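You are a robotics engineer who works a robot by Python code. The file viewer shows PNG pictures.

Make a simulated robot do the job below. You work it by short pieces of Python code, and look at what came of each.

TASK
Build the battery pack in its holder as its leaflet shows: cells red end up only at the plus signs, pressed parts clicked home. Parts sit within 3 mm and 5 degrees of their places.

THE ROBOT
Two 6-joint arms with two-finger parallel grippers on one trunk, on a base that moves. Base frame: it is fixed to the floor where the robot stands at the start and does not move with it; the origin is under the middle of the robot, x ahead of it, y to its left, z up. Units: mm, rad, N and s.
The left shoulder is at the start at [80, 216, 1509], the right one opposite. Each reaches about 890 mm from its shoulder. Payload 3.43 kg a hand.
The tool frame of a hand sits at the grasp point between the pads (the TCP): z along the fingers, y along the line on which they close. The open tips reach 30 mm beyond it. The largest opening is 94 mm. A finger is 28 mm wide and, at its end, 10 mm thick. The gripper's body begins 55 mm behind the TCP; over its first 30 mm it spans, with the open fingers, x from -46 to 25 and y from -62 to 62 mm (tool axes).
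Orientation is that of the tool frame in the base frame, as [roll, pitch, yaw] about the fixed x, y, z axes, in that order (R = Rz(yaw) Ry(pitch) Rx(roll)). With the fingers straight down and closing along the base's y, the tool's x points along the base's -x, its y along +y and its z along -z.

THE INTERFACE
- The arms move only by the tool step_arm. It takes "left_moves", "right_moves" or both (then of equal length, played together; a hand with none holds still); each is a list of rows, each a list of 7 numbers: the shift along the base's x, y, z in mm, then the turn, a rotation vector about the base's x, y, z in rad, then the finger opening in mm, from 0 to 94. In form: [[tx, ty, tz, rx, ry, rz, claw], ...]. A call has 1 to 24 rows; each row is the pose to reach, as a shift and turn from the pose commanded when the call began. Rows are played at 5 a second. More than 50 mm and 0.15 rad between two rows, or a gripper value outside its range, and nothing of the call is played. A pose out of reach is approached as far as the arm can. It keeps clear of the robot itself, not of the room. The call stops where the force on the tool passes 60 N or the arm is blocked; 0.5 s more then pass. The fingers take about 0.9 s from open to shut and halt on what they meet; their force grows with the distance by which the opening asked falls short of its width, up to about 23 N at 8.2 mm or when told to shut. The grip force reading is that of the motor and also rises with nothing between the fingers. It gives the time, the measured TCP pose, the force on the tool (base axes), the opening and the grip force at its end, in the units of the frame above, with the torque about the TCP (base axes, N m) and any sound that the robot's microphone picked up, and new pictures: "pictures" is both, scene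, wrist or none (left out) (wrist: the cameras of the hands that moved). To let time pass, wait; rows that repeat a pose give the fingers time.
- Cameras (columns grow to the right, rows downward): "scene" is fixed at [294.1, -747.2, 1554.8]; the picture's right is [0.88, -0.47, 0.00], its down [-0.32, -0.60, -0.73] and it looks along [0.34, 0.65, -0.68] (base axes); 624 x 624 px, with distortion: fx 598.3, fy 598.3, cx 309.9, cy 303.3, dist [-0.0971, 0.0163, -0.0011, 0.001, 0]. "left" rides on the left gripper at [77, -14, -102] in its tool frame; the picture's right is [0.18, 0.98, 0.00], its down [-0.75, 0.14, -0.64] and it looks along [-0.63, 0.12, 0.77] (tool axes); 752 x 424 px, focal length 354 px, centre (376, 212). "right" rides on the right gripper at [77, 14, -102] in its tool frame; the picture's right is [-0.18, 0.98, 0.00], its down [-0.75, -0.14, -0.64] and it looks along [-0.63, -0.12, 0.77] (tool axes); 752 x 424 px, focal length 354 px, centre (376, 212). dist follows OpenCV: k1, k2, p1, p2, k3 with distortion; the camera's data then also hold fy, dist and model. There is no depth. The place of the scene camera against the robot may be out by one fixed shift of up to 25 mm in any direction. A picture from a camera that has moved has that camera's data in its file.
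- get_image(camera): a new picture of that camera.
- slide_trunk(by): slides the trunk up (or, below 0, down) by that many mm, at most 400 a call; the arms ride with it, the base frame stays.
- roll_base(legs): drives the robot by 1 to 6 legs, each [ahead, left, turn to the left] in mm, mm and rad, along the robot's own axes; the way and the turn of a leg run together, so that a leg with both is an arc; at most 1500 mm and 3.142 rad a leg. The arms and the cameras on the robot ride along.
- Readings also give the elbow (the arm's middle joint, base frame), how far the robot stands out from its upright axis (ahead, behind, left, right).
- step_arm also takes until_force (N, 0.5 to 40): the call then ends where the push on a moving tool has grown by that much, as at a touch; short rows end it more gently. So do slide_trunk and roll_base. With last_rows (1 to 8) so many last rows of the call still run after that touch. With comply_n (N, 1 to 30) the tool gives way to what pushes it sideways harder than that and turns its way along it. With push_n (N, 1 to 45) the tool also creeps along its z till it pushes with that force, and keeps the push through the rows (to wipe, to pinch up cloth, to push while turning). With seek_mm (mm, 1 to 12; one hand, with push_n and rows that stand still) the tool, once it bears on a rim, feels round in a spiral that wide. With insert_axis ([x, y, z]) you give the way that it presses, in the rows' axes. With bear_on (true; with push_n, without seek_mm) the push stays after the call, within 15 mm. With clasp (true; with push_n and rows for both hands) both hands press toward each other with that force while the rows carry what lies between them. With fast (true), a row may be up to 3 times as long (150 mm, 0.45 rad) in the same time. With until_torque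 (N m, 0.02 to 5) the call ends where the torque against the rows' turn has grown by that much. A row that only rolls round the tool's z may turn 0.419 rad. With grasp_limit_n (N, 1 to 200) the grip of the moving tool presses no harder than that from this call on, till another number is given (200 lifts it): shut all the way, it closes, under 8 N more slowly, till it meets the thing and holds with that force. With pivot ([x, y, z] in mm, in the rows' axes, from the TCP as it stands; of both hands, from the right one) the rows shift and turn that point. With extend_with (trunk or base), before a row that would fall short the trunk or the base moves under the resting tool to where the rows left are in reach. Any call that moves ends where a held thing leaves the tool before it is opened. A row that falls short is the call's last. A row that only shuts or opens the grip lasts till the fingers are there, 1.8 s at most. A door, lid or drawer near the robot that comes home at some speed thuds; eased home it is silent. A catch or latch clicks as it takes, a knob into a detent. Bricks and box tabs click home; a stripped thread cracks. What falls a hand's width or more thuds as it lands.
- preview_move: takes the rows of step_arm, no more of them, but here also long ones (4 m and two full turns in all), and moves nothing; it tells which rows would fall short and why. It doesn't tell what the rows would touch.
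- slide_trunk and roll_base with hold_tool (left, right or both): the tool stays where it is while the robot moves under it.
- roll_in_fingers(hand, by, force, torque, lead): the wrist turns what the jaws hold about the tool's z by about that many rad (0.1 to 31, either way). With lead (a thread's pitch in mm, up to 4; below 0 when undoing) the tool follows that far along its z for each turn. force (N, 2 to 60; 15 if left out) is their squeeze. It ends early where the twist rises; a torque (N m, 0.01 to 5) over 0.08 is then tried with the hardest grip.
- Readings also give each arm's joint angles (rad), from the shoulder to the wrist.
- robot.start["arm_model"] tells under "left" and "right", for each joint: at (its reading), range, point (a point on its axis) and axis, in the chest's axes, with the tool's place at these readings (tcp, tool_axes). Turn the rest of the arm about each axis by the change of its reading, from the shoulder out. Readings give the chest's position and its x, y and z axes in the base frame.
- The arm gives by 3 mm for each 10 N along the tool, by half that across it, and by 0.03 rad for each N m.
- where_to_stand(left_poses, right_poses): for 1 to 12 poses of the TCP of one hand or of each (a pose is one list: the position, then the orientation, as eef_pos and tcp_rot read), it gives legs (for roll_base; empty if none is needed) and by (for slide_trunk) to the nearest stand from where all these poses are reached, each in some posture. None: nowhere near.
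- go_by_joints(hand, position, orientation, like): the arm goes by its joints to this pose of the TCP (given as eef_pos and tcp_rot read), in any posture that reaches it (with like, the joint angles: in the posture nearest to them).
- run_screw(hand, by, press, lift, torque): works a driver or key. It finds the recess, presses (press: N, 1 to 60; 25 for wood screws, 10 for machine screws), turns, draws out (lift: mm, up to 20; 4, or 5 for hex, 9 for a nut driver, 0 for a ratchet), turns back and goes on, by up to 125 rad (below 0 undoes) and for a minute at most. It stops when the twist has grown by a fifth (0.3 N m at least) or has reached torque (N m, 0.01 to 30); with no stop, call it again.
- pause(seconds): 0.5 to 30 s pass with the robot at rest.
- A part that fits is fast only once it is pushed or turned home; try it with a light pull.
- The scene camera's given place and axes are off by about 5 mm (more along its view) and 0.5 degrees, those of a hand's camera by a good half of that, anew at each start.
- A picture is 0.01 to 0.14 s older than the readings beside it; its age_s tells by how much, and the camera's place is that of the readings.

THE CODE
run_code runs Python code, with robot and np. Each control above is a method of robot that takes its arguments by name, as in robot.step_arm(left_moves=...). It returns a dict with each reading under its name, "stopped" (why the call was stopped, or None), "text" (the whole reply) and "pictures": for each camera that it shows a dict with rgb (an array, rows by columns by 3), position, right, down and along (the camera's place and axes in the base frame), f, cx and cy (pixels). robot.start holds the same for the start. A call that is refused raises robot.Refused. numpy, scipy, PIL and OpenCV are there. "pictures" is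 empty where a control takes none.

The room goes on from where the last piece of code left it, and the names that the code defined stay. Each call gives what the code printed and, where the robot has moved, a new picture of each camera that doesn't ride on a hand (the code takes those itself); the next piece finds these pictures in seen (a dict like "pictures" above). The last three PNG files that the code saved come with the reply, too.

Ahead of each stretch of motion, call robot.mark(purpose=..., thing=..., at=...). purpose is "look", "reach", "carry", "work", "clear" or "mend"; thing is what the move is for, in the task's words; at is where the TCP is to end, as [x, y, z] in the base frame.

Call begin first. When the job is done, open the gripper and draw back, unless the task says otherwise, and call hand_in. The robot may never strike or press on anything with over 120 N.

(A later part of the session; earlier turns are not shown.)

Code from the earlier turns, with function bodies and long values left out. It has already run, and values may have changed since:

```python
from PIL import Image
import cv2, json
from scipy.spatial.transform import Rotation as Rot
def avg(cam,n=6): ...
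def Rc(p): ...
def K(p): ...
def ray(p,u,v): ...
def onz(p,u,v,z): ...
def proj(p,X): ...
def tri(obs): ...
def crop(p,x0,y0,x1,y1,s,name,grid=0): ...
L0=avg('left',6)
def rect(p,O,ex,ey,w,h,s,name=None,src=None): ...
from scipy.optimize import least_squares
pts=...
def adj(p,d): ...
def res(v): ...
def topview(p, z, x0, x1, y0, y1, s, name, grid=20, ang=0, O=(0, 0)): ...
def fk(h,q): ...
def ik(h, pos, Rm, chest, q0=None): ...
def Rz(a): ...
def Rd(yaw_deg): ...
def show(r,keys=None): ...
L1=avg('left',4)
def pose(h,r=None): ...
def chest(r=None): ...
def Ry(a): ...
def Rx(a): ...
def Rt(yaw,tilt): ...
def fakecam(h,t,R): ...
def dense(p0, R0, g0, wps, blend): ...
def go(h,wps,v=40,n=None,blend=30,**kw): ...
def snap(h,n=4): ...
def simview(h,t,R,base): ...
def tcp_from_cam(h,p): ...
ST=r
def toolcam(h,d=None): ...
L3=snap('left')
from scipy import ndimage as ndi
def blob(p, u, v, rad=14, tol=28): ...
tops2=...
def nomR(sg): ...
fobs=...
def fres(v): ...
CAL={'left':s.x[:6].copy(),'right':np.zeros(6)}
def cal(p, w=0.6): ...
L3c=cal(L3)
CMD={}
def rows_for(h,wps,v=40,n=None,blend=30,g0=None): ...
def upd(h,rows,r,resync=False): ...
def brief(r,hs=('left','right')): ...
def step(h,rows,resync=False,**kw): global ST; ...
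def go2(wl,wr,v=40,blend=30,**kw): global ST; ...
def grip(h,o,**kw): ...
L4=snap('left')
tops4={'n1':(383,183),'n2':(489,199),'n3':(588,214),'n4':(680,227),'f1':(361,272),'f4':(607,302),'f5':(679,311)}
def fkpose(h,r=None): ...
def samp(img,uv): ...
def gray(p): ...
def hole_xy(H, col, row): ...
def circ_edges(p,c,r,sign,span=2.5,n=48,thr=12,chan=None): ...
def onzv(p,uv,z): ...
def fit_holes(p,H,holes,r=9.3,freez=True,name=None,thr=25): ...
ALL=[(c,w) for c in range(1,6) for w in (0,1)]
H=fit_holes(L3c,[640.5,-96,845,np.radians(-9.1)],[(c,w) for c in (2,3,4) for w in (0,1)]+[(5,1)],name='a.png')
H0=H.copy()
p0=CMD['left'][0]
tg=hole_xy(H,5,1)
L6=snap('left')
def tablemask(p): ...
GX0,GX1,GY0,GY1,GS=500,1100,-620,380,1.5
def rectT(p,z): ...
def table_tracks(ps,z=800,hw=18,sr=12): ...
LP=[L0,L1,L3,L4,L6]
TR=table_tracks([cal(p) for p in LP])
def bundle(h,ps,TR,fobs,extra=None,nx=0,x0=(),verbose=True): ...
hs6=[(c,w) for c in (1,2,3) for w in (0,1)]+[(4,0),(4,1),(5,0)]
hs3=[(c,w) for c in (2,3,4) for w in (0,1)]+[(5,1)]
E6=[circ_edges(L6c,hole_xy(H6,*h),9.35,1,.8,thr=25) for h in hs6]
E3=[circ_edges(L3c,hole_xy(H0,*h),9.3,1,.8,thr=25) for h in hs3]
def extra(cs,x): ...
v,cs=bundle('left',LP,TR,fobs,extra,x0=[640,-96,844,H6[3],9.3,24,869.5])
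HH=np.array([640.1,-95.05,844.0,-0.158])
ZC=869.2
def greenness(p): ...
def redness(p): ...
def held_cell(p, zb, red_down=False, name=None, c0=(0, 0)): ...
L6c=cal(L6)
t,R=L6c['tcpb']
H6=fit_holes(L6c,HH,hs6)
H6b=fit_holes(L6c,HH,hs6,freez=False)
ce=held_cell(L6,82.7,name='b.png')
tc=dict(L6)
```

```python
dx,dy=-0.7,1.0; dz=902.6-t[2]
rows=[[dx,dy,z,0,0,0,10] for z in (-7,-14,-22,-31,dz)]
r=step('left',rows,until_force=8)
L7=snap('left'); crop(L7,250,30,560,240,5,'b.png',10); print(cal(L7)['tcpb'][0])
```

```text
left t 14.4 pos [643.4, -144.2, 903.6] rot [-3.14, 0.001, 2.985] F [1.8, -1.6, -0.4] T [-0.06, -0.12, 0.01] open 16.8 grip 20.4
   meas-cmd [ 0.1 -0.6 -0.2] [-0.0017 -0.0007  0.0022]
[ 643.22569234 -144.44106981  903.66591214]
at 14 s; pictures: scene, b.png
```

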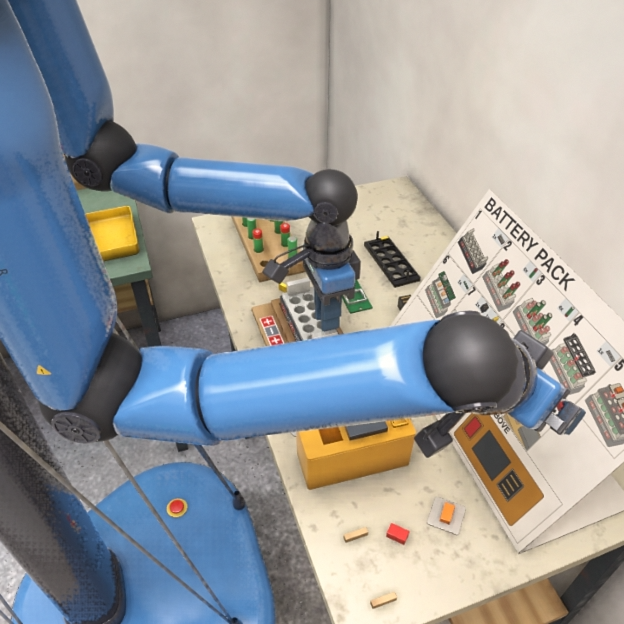

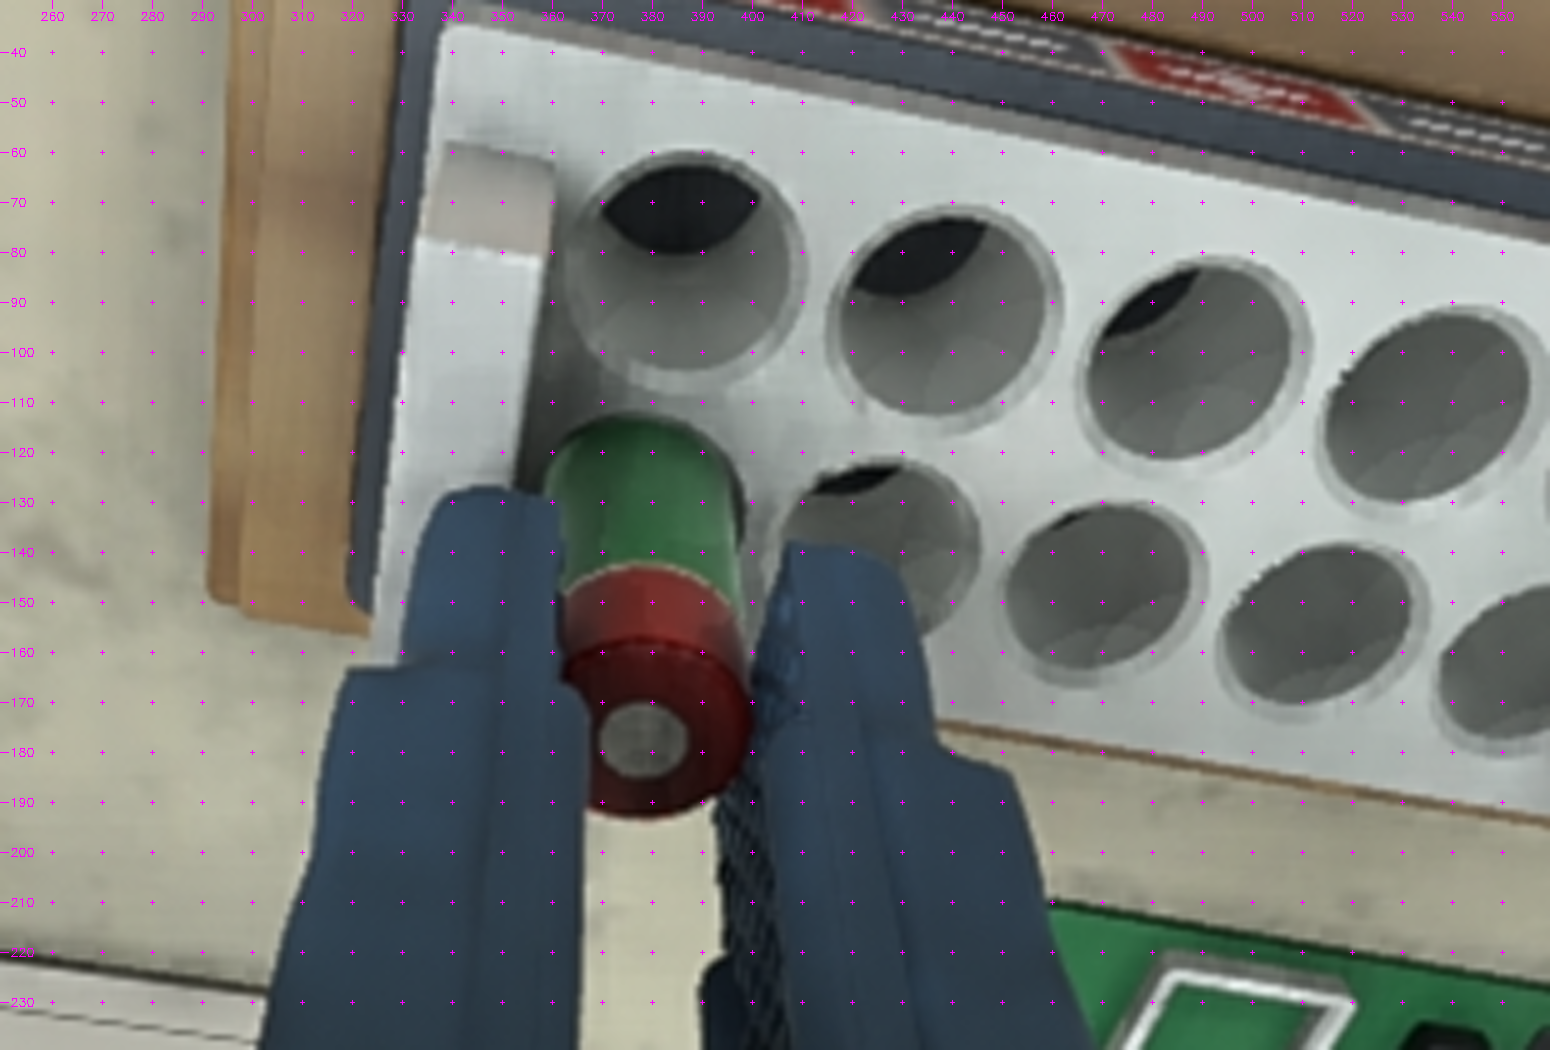

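```python
robot.mark(purpose='clear',thing='first red-up cell',at=CMD['left'][0].tolist())
grip('left',30)
L8=snap('left'); L8c=cal(L8); crop(L8,250,30,560,240,5,'b.png',10); print(L8c['tcpb'][0])
H8=fit_holes(L8c,HH,[(c,w) for c in (1,2,3) for w in (0,1)]+[(4,0),(5,0)])
def cell_top(p,Hh,h,z0=879):
    X=hole_xy(Hh,*h); X[2]=z0; u=proj(p,X)[0]; c,a=blob(p,*u,rad=26,tol=25)
    d=ray(p,*c); o=p['position']; k=((X-o)[:2]@d[:2])/(d[:2]@d[:2]); return o+k*d,c,a
print(cell_top(L8c,H8,(5,1)),hole_xy(H8,5,1))
for n in ['n2','n3','n5','f4','f5']: print(n,onz(cal(L3),*tops2[n],ZC).round(1))
for n in ['n1','n2','n3','f1','f4','f5']: print(n,onz(cal(L4),*tops4[n],ZC).round(1))
```

```text
left t 15.1 pos [642.6, -144.2, 902.3] rot [-3.14, 0.001, 2.985] F [0.6, 0.5, -0.8] T [0.0, 0.01, 0.0] open 29.9 grip 0.0
  stopped: None {'left_mean force': [0.38, -0.24, 0.26], 'right_mean force': [0.16, 0.12, -0.18]}
   meas-cmd [-0.7 -0.6 -1.5] [-0.0017 -0.0007  0.0022]
[ 642.42940222 -144.24046577  902.61855327]
holes [640.23 -96.08 843.76] yaw -8.96 r 9.38 n 357 inl 318
(array([ 644.60379856, -145.19190259,  877.6604432 ]), array([375.77632776, 172.46767006]), np.float64(171.8125)) [ 644.60969512 -145.36319678  843.7617342 ]
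n2 [649.6 139.5 869.2]
n3 [656.7 184.9 869.2]
n5 [671.6 275.9 869.2]
f4 [719.7 221.4 869.2]
f5 [727.  266.9 869.2]
n1 [642.3  94.8 869.2]
n2 [649.5 140.1 869.2]
n3 [656.9 185.5 869.2]
f1 [697.3  85.8 869.2]
f4 [719.5 221.9 869.2]
f5 [726.8 267.3 869.2]
at 15 s; pictures: scene, b.png
```

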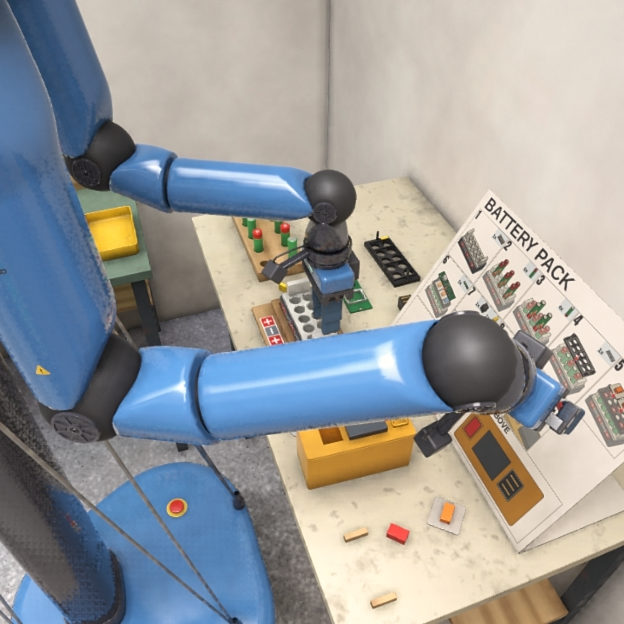

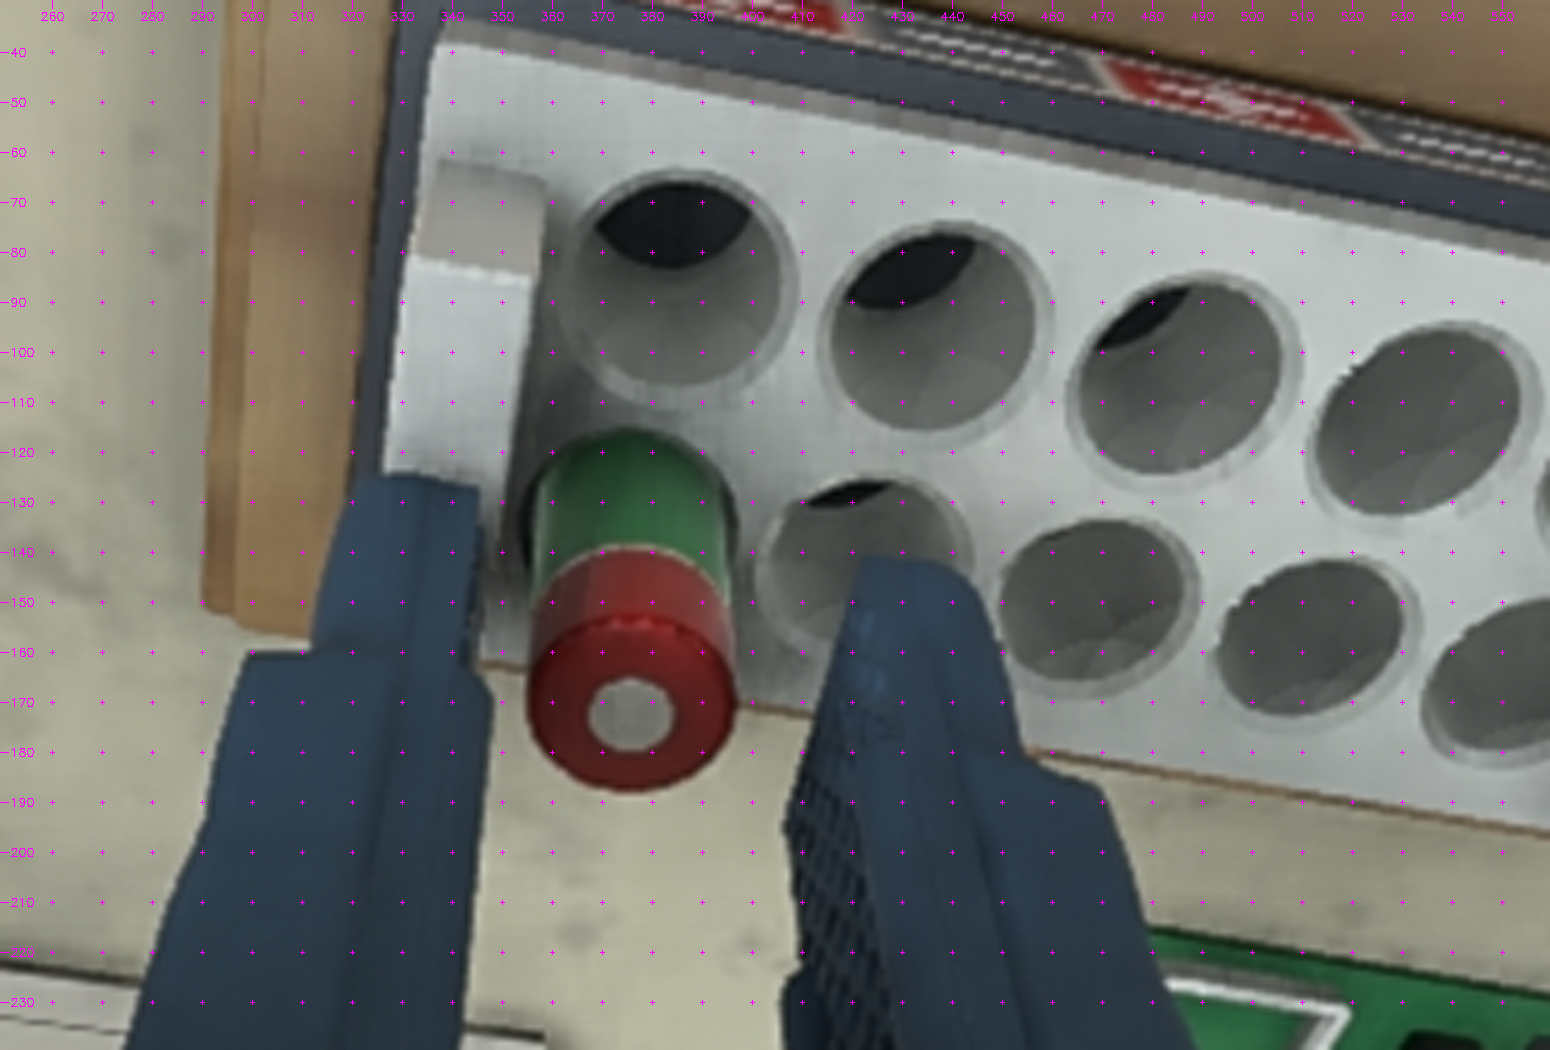

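```python
ZT=878.0
EX=Rz(-0.158)[:,0]; EY=Rz(-0.158)[:,1]
def rack(n): return np.array([642.3,94.6,ZC])+EY*46*(int(n[1])-1)+EX*56*(n[0]=='f')
placed={(5,1):'red'}
BIAS=np.array([0.6,0.5,1.0])   # commanded minus reached
def top_blob(p,X,red):
    # grey end face near the expected place X
    u=proj(p,X)[0]; im=p['rgbf']; x0,y0=int(u[0])-30,int(u[1])-30; w=im[y0:y0+61,x0:x0+61]
    w=cv2.resize(w,None,fx=4,fy=4,interpolation=cv2.INTER_CUBIC); s=w.sum(2)+1e-6
    sat=(w.max(2)-w.min(2))/np.maximum(w.max(2),1); m=(sat<0.28)&(s>120)
    m=ndi.binary_opening(m,iterations=2); lab,n=ndi.label(m); best=None
    dist=np.linalg.norm(X-p['position']); r=(3.65 if red else 7.6)*354/dist*4; A=np.pi*r*r*.85
    for k in range(1,n+1):
        ys,xs=np.nonzero(lab==k); c=np.array([(xs.mean()+.5)/4-.5+x0,(ys.mean()+.5)/4-.5+y0])
        if .6*A<len(xs)<1.5*A and np.linalg.norm(c-u)<13 and (best is None or np.linalg.norm(c-u)<np.linalg.norm(best-u)): best=c
    return best
def reach_cell(n,red,label):
    X=rack(n); p0=CMD['left'][0]; hov=X+[0,0,38]+BIAS
    robot.mark(purpose='reach',thing=label,at=(X+[0,0,20.5]).tolist())
    go('left',[((p0[0],p0[1],938),None,30),((hov[0],hov[1],932),None,30),(hov,None,30)],v=42,blend=[18,22])
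def grasp_cell(n,red,depth=9.3):
    global GZ
    p=cal(snap('left',2)); t,R=p['tcpb']; c=top_blob(p,rack(n),red)
    if c is None: crop(p,0,0,752,424,2,'a.png'); raise RuntimeError('cell not found')
    X=onz(p,*c,ZC); d=X+[0,0,29.6-depth]-t; print('cell',n,X.round(1),'expected',rack(n).round(1),'move',d.round(1))
    assert np.linalg.norm(d[:2])<5
    step('left',[[d[0],d[1],d[2]*.55,0,0,0,30],[*d,0,0,0,30],[*d,0,0,0,10]]+[[*d,0,0,0,10]]*2)
    assert 15<ST['left_opening']<18.5 and ST['left_gripper_force']>12
    p=cal(snap('left',2)); t,R=p['tcpb']; GZ=t[2]-ZC; print('top at tool z',round(GZ,1))
def carry_cell(h,label):
    p0=CMD['left'][0]; tg=hole_xy(HH,*h)+BIAS*[0,1,1]
    robot.mark(purpose='carry',thing=label,at=[tg[0],tg[1],905])
    go('left',[((p0[0],p0[1],988),None,10),((tg[0],tg[1],992),None,10),((tg[0],tg[1],tg[2]+GZ+65+13),None,10)],v=42,blend=[28,20])
def aim_cell(h,red):
    global AIM
    p=snap('left',2); pc=cal(p); t,R=pc['tcpb']; ce=held_cell(p,GZ+65,red_down=not red,name='b.png')
    offs=[]
    for k,col in placed.items():
        X=hole_xy(HH,*k); X[2]=ZT
        if abs(k[0]-h[0])<1 or (abs(k[0]-h[0])<2 and k[1]>h[1]): continue
        c=top_blob(pc,X,col=='red')
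        if c is not None: offs.append((onz(pc,*c,ZT)-X)[:2])
    print('tops off',np.round(offs,1).tolist())
    free=[k for k in ALL if k not in placed and k!=h and not (k[1]==1 and (k[0]==h[0] or (k[0],0) in placed))]
    if len(free)>=3:
        Hf=fit_holes(pc,HH,free,freez=False); offs+= [(hole_xy(Hf,*h)-hole_xy(HH,*h))[:2]]*3
    off=np.median(offs+[np.zeros(2)],axis=0)
    d=hole_xy(HH,*h)+np.r_[off,0]-(t+R@ce); print('offset',off.round(2),'move',d.round(2)); crop(p,0,0,752,424,2,'a.png')
    assert np.linalg.norm(d[:2])<4.5 and np.linalg.norm(off)<2.5
    AIM=(d,t)
def insert_cell(h,red,label):
    d,t=AIM
    if h[0] in (2,4): zend=ZT+2.2+29.6
    elif h[0] in (1,5): zend=870+2.3+29.6
    else: zend=ZT+GZ+1.0
    dz=zend-t[2]; zs=np.r_[-6,np.linspace(-13,dz,4)]
    r=step('left',[[d[0],d[1],z,0,0,0,10] for z in zs],until_force=8)
    assert r['stopped'] is None
    robot.mark(purpose='clear',thing=label,at=CMD['left'][0].tolist())
    grip('left',30); placed[h]='red' if red else 'green'
    pc=cal(snap('left',2)); X=hole_xy(HH,*h); X[2]=ZT; c=top_blob(pc,X,red); print('seated top off',None if c is None else (onz(pc,*c,ZT)-X).round(1))
    crop(pc,200,20,620,240,3,'c.png')
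lab='second red-up cell'
reach_cell('n2',True,lab); grasp_cell('n2',True); carry_cell((5,0),lab); aim_cell((5,0),True)
```

```text
left t 17.6 pos [649.9, 142.4, 908.1] rot [-3.139, 0.001, 2.985] F [0.6, -0.3, 0.5] T [-0.02, -0.01, 0.05] open 29.9 grip 0.0
   meas-cmd [-0.2  1.9 -0.1] [-0.0027 -0.0006  0.0022]
cell n2 [650.1 140.5 869.2] expected [649.5 140.  869.2] move [  0.5  -1.1 -19.2]
left t 19.4 pos [650.4, 139.8, 888.7] rot [-3.14, 0.001, 2.985] F [-1.0, 0.0, 0.0] T [0.04, -0.02, 0.0] open 16.6 grip 20.5
  stopped: None {'left_mean force': [-0.23, 0.04, 0.27], 'right_mean force': [0.45, -0.01, 0.22]}
   meas-cmd [-0.2  0.4 -0.3] [-0.0017 -0.0007  0.0022]
top at tool z 20.3
left t 22.2 pos [619.0, -139.7, 943.0] rot [-3.14, 0.001, 2.985] F [0.4, -0.2, -0.6] T [0.01, 0.0, 0.0] open 16.6 grip 20.7
   meas-cmd [-1.7  0.4 -0.3] [-0.0017 -0.0007  0.0022]
cell end in tool [ 8.10e-01 -2.00e-02  8.48e+01] inl 31 of 31
tops off []
holes [639.38 -95.07 844.  ] yaw -8.93 r 9.36 n 321 inl 273
offset [-0.63 -0.06] move [  1.99  -0.66 -14.77]
at 22 s; pictures: scene, b.png, a.png
```

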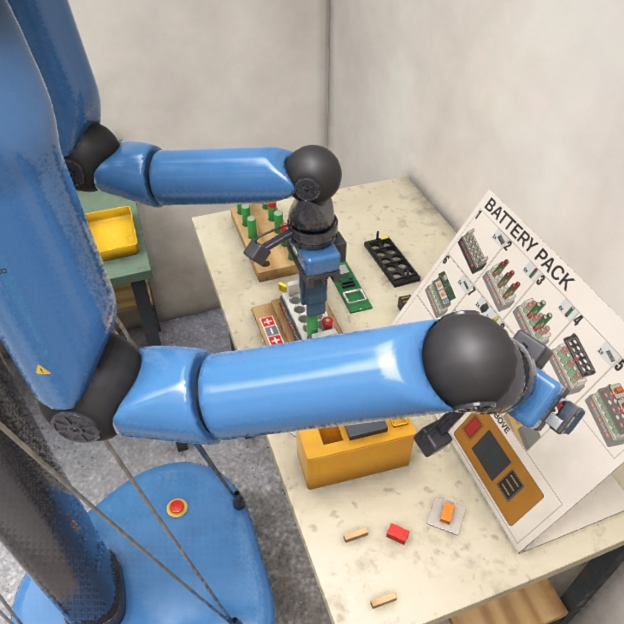

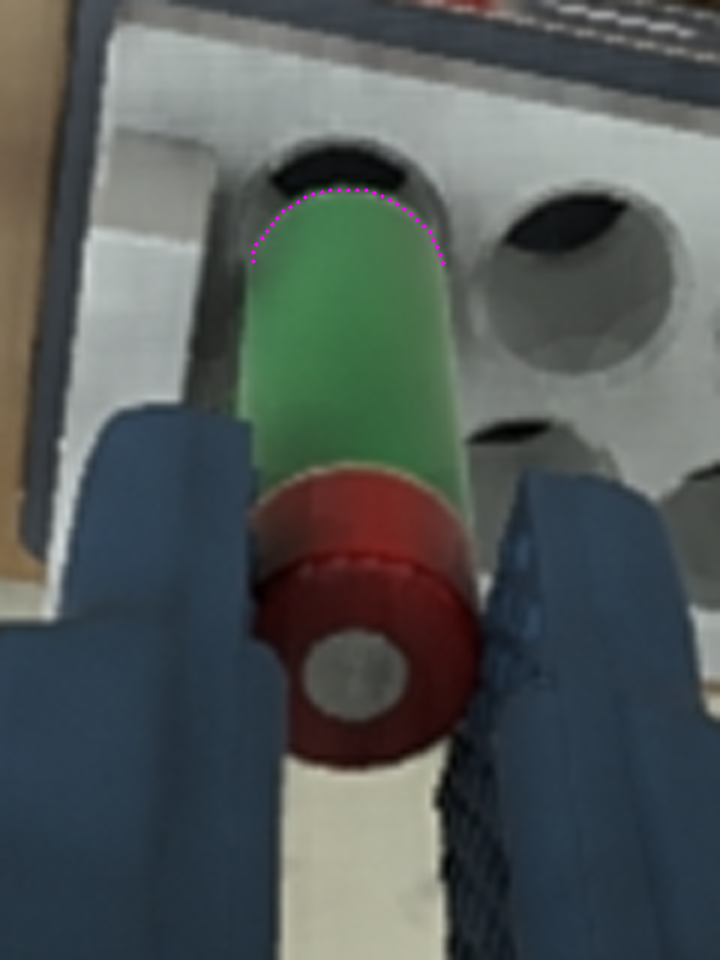

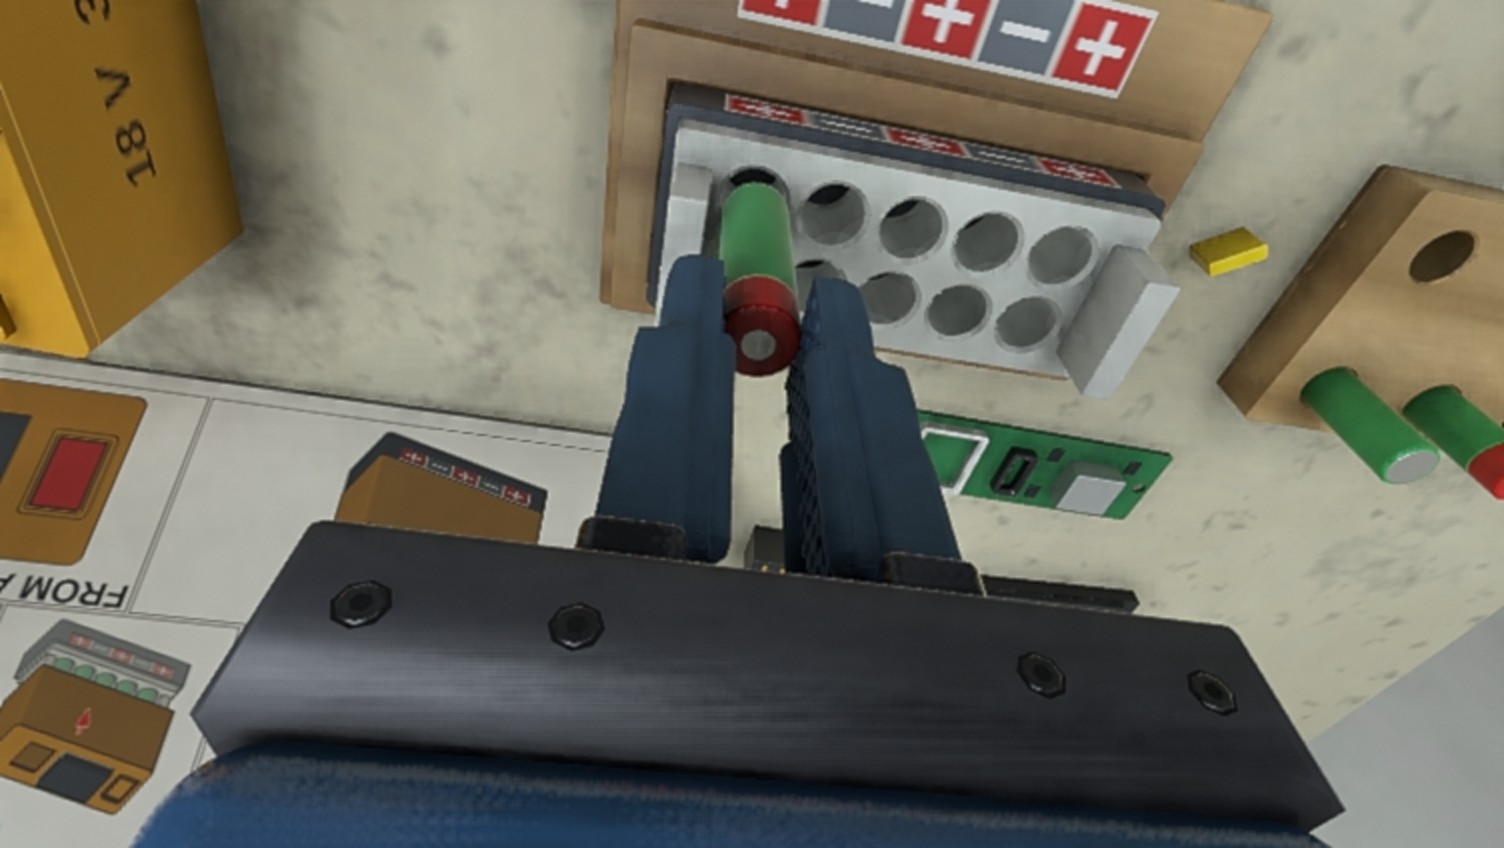

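```python
insert_cell((5,0),True,lab)
lab='third red-up cell'
reach_cell('f2',True,lab); grasp_cell('f2',True); carry_cell((3,1),lab); aim_cell((3,1),True)
```

```text
left t 24.3 pos [622.0, -138.7, 900.7] rot [-3.136, 0.0, 2.984] F [-2.1, -2.8, 0.7] T [-0.11, 0.07, 0.01] open 16.6 grip 20.1
   meas-cmd [-0.7  2.  -0.9] [-0.0055  0.0009  0.0012]
left t 25.1 pos [623.5, -138.9, 901.1] rot [-3.141, 0.001, 2.983] F [0.1, -0.5, 1.0] T [-0.05, 0.01, 0.0] open 29.9 grip 0.1
  stopped: None {'left_mean force': [-0.64, -1.03, 0.47], 'right_mean force': [0.4, 0.22, -0.11]}
   meas-cmd [ 0.8  1.8 -0.5] [-0.0007 -0.0009  0.0002]
seated top off [ 1.1 -1.1  0. ]
left t 27.6 pos [704.9, 132.7, 907.8] rot [3.141, 0.001, 2.983] F [0.2, 0.2, -0.1] T [0.03, -0.04, -0.02] open 30.0 grip 0.0
   meas-cmd [-0.5  1.  -0.4] [ 0.0004 -0.0011  0.0002]
cell f2 [705.4 131.  869.2] expected [704.8 131.2 869.2] move [  0.7  -1.4 -18.1]
left t 29.5 pos [705.6, 130.9, 889.6] rot [3.141, 0.001, 2.983] F [-0.5, 0.2, 0.9] T [-0.05, 0.0, -0.01] open 17.1 grip 20.6
  stopped: None {'left_mean force': [0.07, 0.0, -0.42], 'right_mean force': [-0.38, -0.14, 0.12]}
   meas-cmd [-0.5  0.6 -0.5] [ 0.0004 -0.0011  0.0002]
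top at tool z 20.4
left t 32.3 pos [649.4, -95.2, 942.6] rot [3.141, 0.001, 2.983] F [-0.2, 0.7, -1.1] T [0.0, -0.03, -0.01] open 17.1 grip 19.7
   meas-cmd [-2.6  1.2 -0.8] [ 0.0004 -0.0011  0.0002]
cell end in tool [ 0.41  0.79 84.93] inl 31 of 31
tops off [[0.1, -0.5], [0.0, -1.0]]
holes [640.13 -95.28 844.  ] yaw -8.95 r 9.38 n 294 inl 274
offset [ 0.03 -0.21] move [  2.77  -2.24 -13.89]
at 32 s; pictures: scene, c.png, b.png, a.png
```

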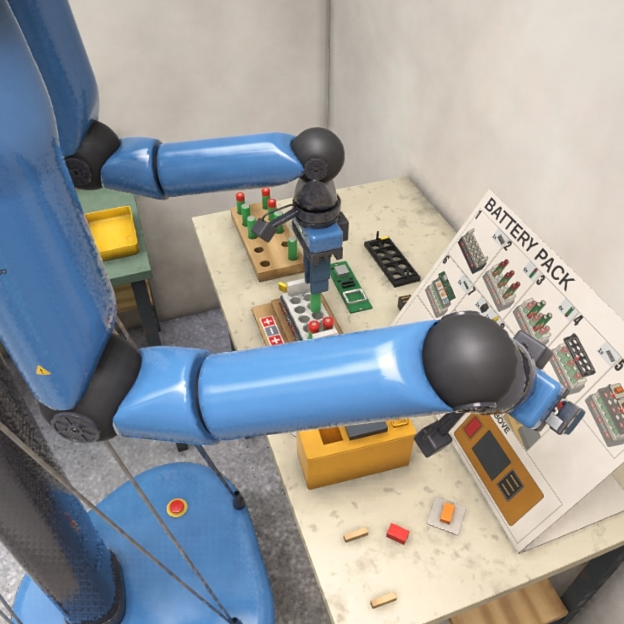

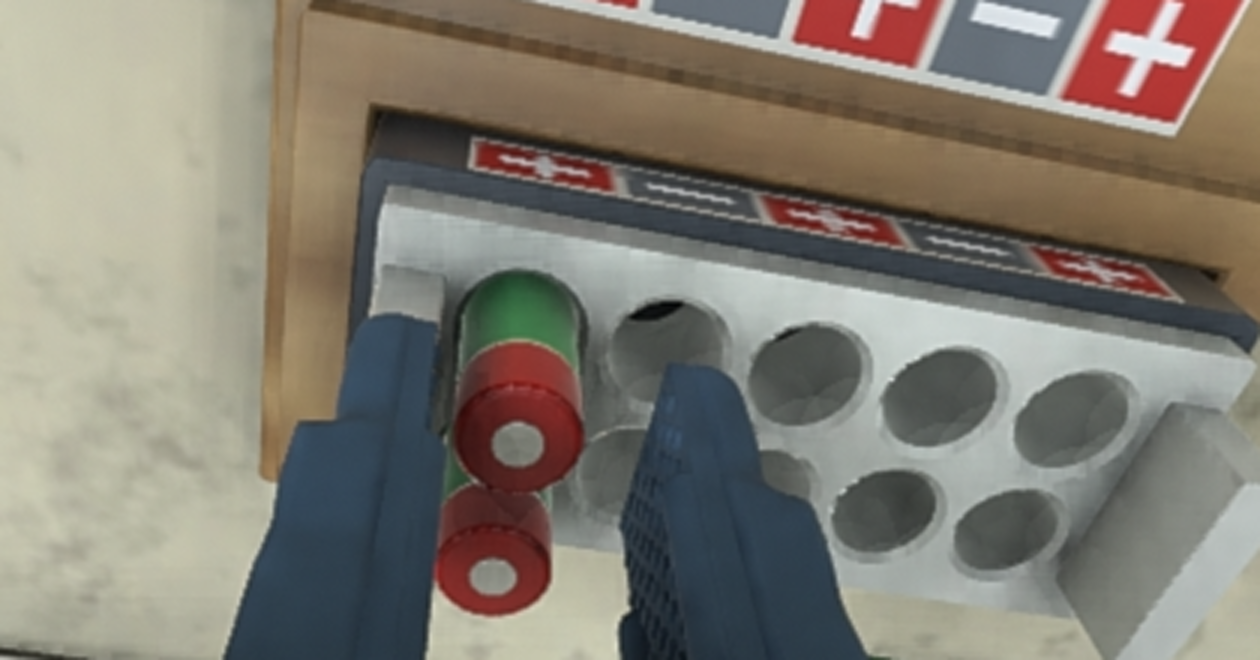

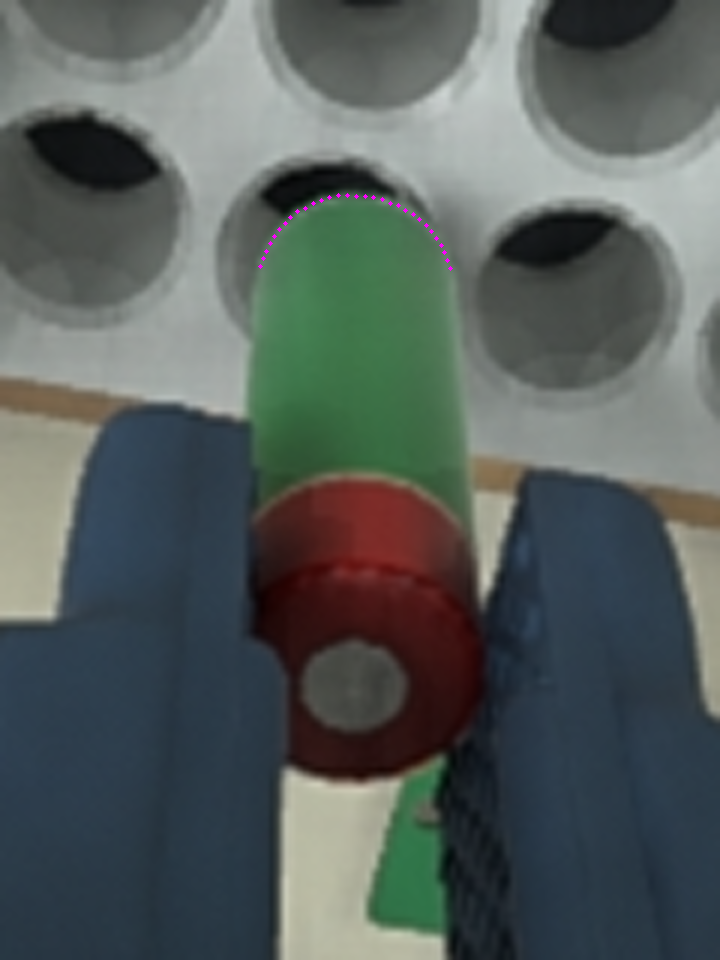

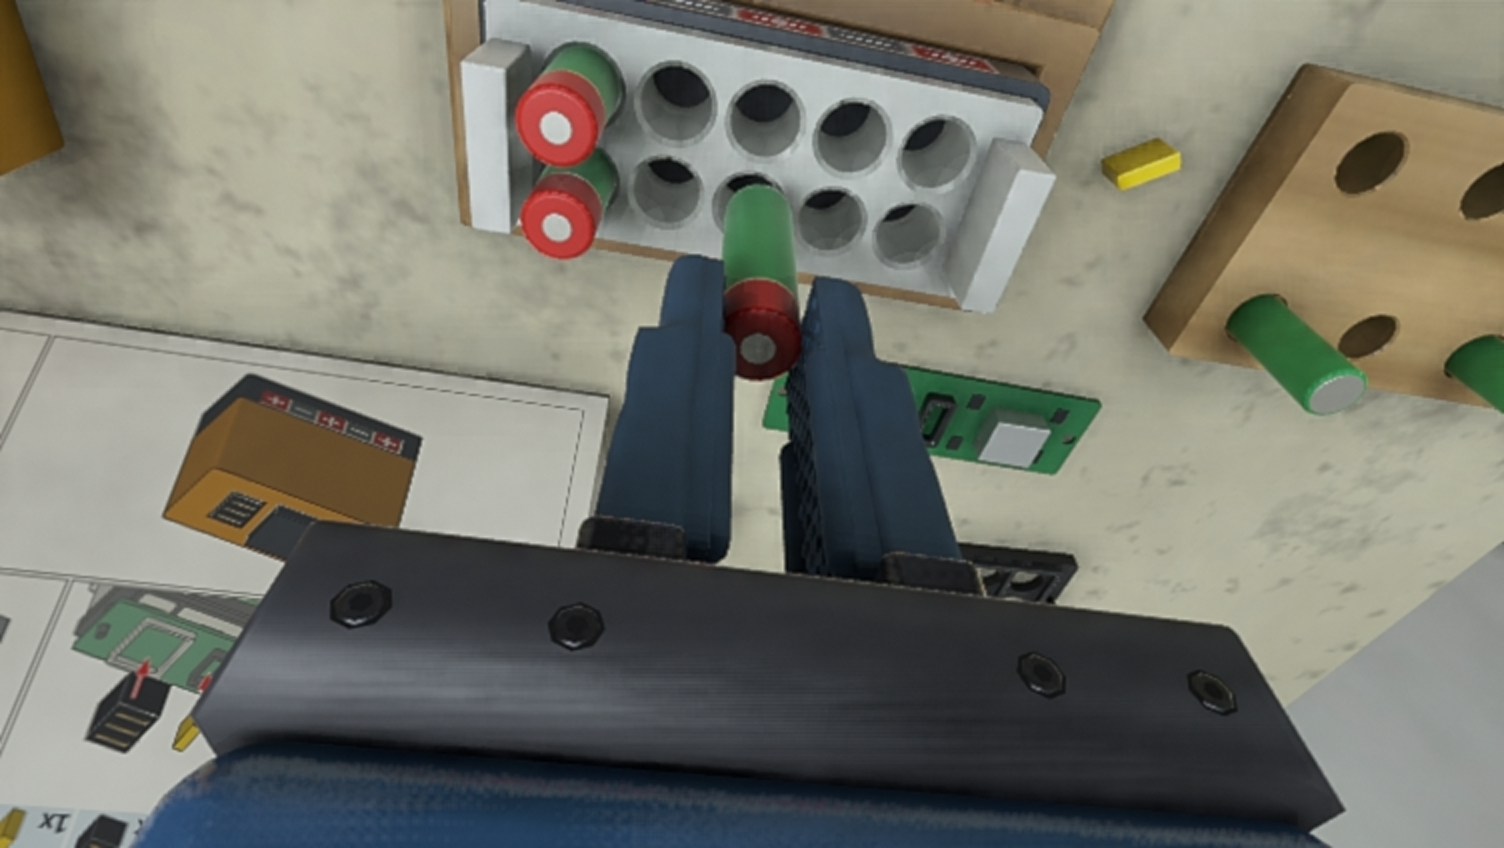

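```python
pa=snap('left',2); print(ST['left_joint angles'],ST['chest position'],ST['robot x, y, heading'],fkpose('left')[0].round(1))
ST=robot.pause(seconds=0.5); brief(ST,('left',)); print(ST['left_joint angles'],ST['chest position'],ST['robot x, y, heading'],fkpose('left')[0].round(1))
pb=snap('left',2)
for p in (pa,pb): print([blob(p,*u,tol=25)[0].round(2) for u in [(278,64),(278,113),(378,174)]])
aim_cell((3,1),True); print(CMD['left'][0])
```

```text
[-0.368, -0.023, 0.0, 1.716, -0.003, -1.691, 0.375] [234.0, -118.5, 1507.8] [235.8, -121.0, -0.165] [648.9 -96.3 941.8]
left t 32.8 pos [649.6, -94.9, 942.6] rot [3.141, 0.001, 2.983] F [-0.2, -0.2, 0.1] T [0.0, 0.01, -0.01] open 17.1 grip 20.3
  stopped: None {'left_mean force': [-0.33, -0.1, -0.43], 'right_mean force': [0.15, 0.12, -0.06]}
[-0.368, -0.021, 0.0, 1.714, -0.003, -1.691, 0.375] [234.2, -118.2, 1507.8] [235.8, -121.0, -0.165] [649.7 -96.5 941.9]
[array([277.5,  63.7]), array([278.02, 113.57]), array([378.4 , 173.81])]
[array([277.06,  62.49]), array([277.59, 112.54]), array([378.53, 173.75])]
cell end in tool [ 0.4   0.76 84.93] inl 31 of 31
tops off [[-0.3, -0.3], [-0.3, -0.8]]
holes [639.84 -95.11 844.  ] yaw -8.93 r 9.37 n 298 inl 281
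offset [-0.26 -0.03] move [  2.29  -2.34 -13.89]
[651.95052734 -96.43812122 943.43008325]
at 33 s; pictures: scene, b.png, a.png
```

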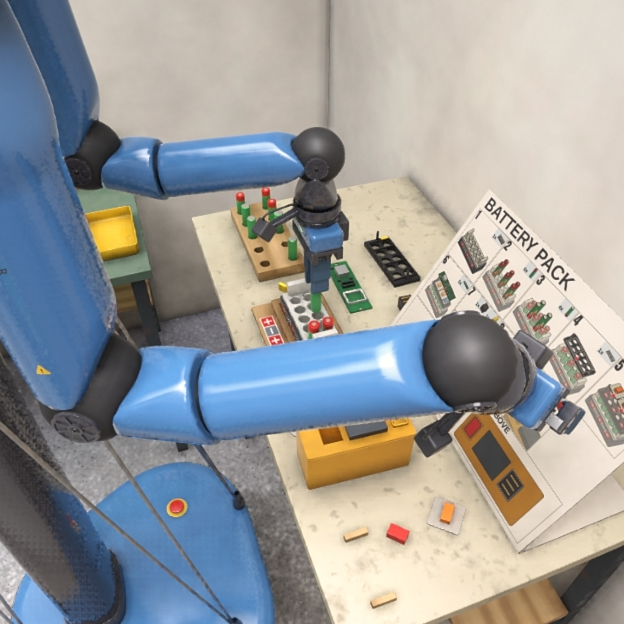

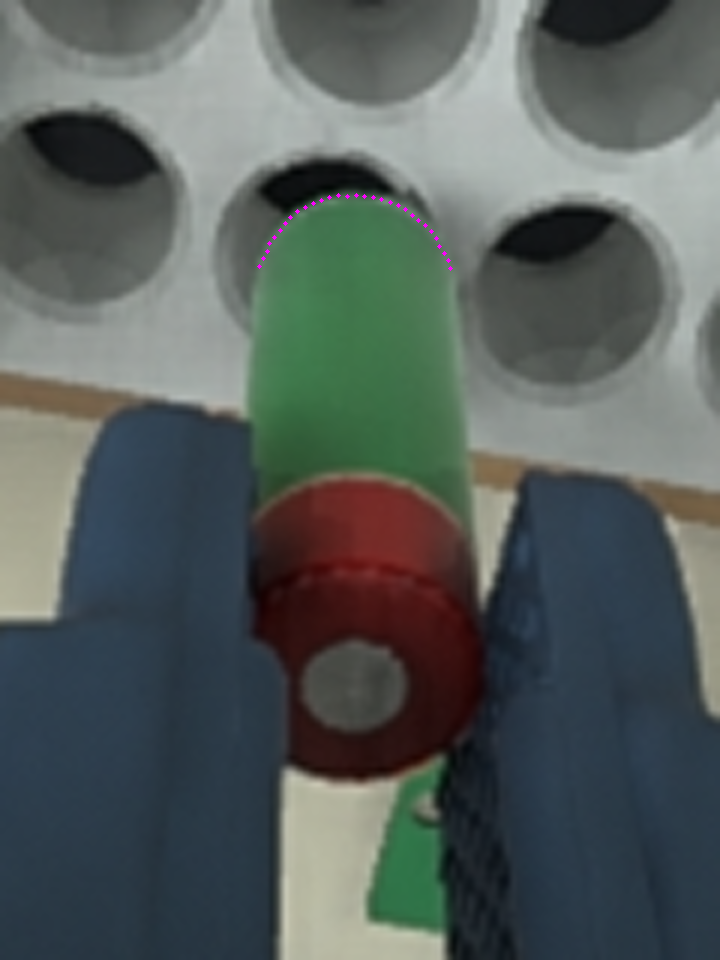

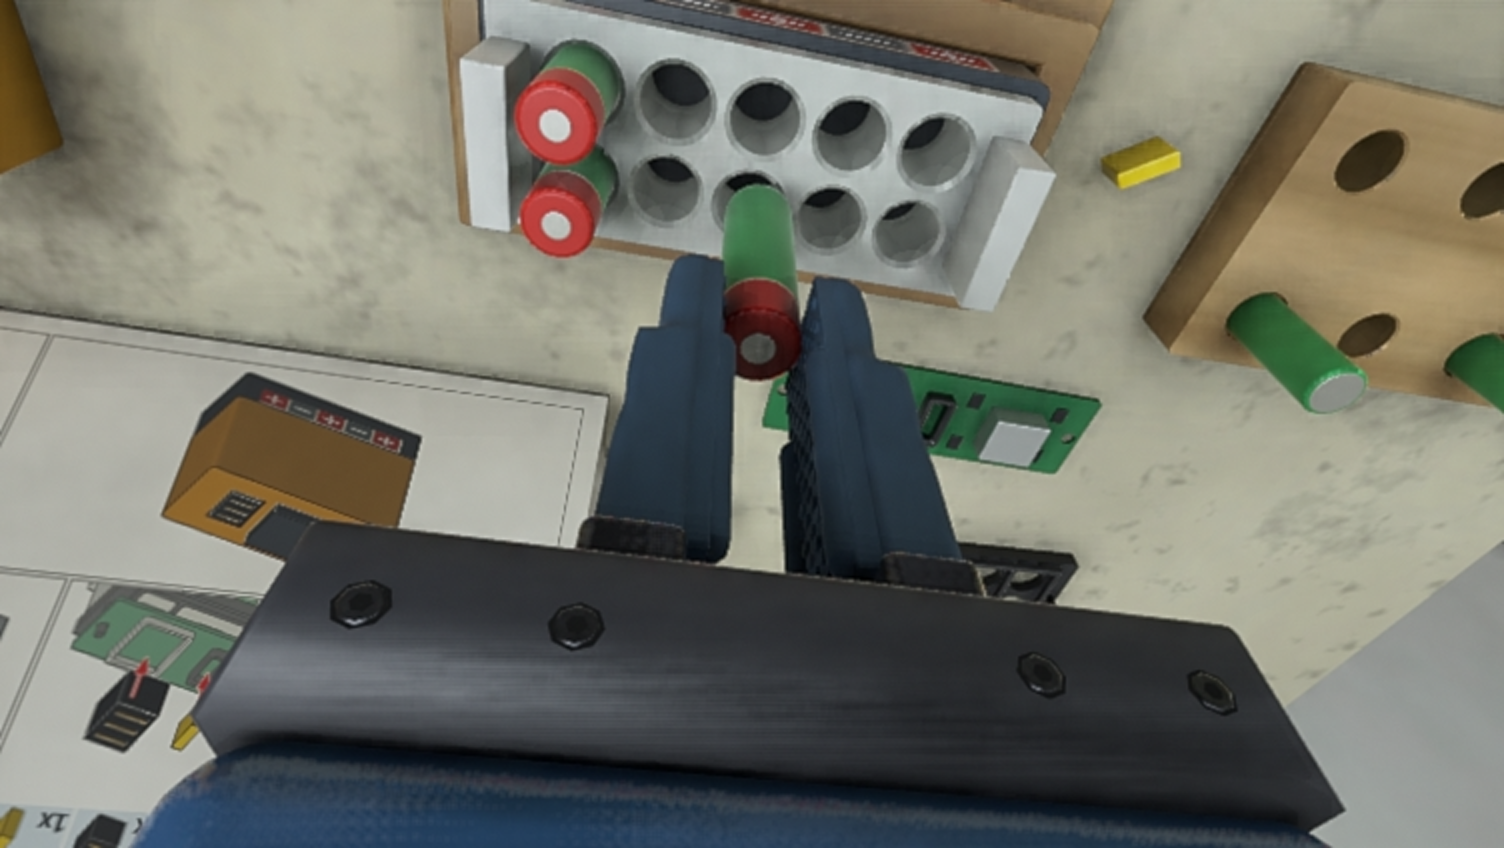

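```python
SB=np.array([-0.5,0.6,-0.5]); BIAS=-SB
def relax(t,h='left',k=0.5): return k*(CMD[h][0]+SB-t)*[1,1,0]
def insert_cell(h,red,label):
    d,t=AIM; d=d-relax(t)
    if h[0] in (2,4): zend=ZT+2.2+29.6
    elif h[0] in (1,5): zend=870+2.6+29.6
    else: zend=ZT+GZ+1.2
    dz=zend-t[2]; zs=np.r_[-6,np.linspace(-13,dz,4)]
    r=step('left',[[d[0],d[1],z,0,0,0,10] for z in zs],until_force=8)
    assert r['stopped'] is None
    robot.mark(purpose='clear',thing=label,at=CMD['left'][0].tolist())
    grip('left',30); placed[h]='red' if red else 'green'
    pc=cal(snap('left',2)); X=hole_xy(HH,*h); X[2]=ZT; c=top_blob(pc,X,red); print('seated top off',None if c is None else (onz(pc,*c,ZT)-X).round(1))
    crop(pc,200,20,620,240,3,'c.png')
def carry_cell(h,label):
    p0=CMD['left'][0]; tg=hole_xy(HH,*h)+BIAS+[.4,-.2,0]
    robot.mark(purpose='carry',thing=label,at=[tg[0],tg[1],905])
    go('left',[((p0[0],p0[1],988),None,10),((tg[0],tg[1],992),None,10),((tg[0],tg[1],tg[2]+GZ+65+13),None,10)],v=42,blend=[28,20])
insert_cell((3,1),True,lab)
lab='fourth red-up cell'
reach_cell('f4',True,lab); grasp_cell('f4',True); carry_cell((3,0),lab); aim_cell((3,0),True)
```

```text
left t 34.9 pos [652.0, -98.8, 898.2] rot [3.135, 0.003, 2.983] F [0.7, 1.6, -0.8] T [0.09, -0.05, -0.03] open 17.1 grip 20.3
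   meas-cmd [-1.3 -0.2 -2. ] [ 0.006  -0.004   0.0002]
left t 35.7 pos [652.3, -99.1, 898.0] rot [3.135, 0.003, 2.983] F [0.0, -1.7, -0.1] T [-0.01, -0.02, 0.03] open 30.1 grip 0.1
  stopped: None {'left_mean force': [0.03, 0.32, -0.17], 'right_mean force': [-0.2, -0.09, -0.01]}
   meas-cmd [-1.  -0.5 -2.2] [ 0.006  -0.004   0.0002]
seated top off [ 0.7 -0.5  0. ]
left t 38.4 pos [716.5, 222.2, 907.1] rot [3.137, 0.002, 2.981] F [-1.1, -0.2, 0.1] T [0.01, 0.0, -0.01] open 30.1 grip 0.1
   meas-cmd [-3.3  0.7 -0.6] [ 0.0042 -0.0027 -0.0018]
cell f4 [720.1 222.  869.2] expected [719.3 222.1 869.2] move [  3.8  -0.1 -17.7]
left t 40.3 pos [721.6, 222.5, 890.1] rot [3.138, 0.0, 2.984] F [0.2, 1.0, 0.9] T [0.0, 0.01, 0.02] open 16.7 grip 20.6
  stopped: None {'left_mean force': [-0.19, 0.11, 0.11], 'right_mean force': [0.03, 0.0, -0.15]}
   meas-cmd [-2.   1.1  0.1] [ 0.0035 -0.0006  0.0012]
top at tool z 20.9
left t 43.5 pos [627.1, -93.9, 944.6] rot [3.14, 0.002, 2.984] F [0.3, 0.1, 0.2] T [0.0, 0.01, -0.03] open 16.7 grip 20.2
   meas-cmd [-2.   0.1  1.2] [ 0.0013 -0.0022  0.0012]
cell end in tool [ 1.07 -0.27 85.43] inl 31 of 31
tops off [[-0.4, -1.4], [-0.4, -1.8]]
holes [639.76 -96.03 844.  ] yaw -9.02 r 9.42 n 183 inl 151
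offset [-0.34 -0.99] move [  1.73   0.06 -15.42]
at 43 s; pictures: scene, c.png, b.png, a.png
```

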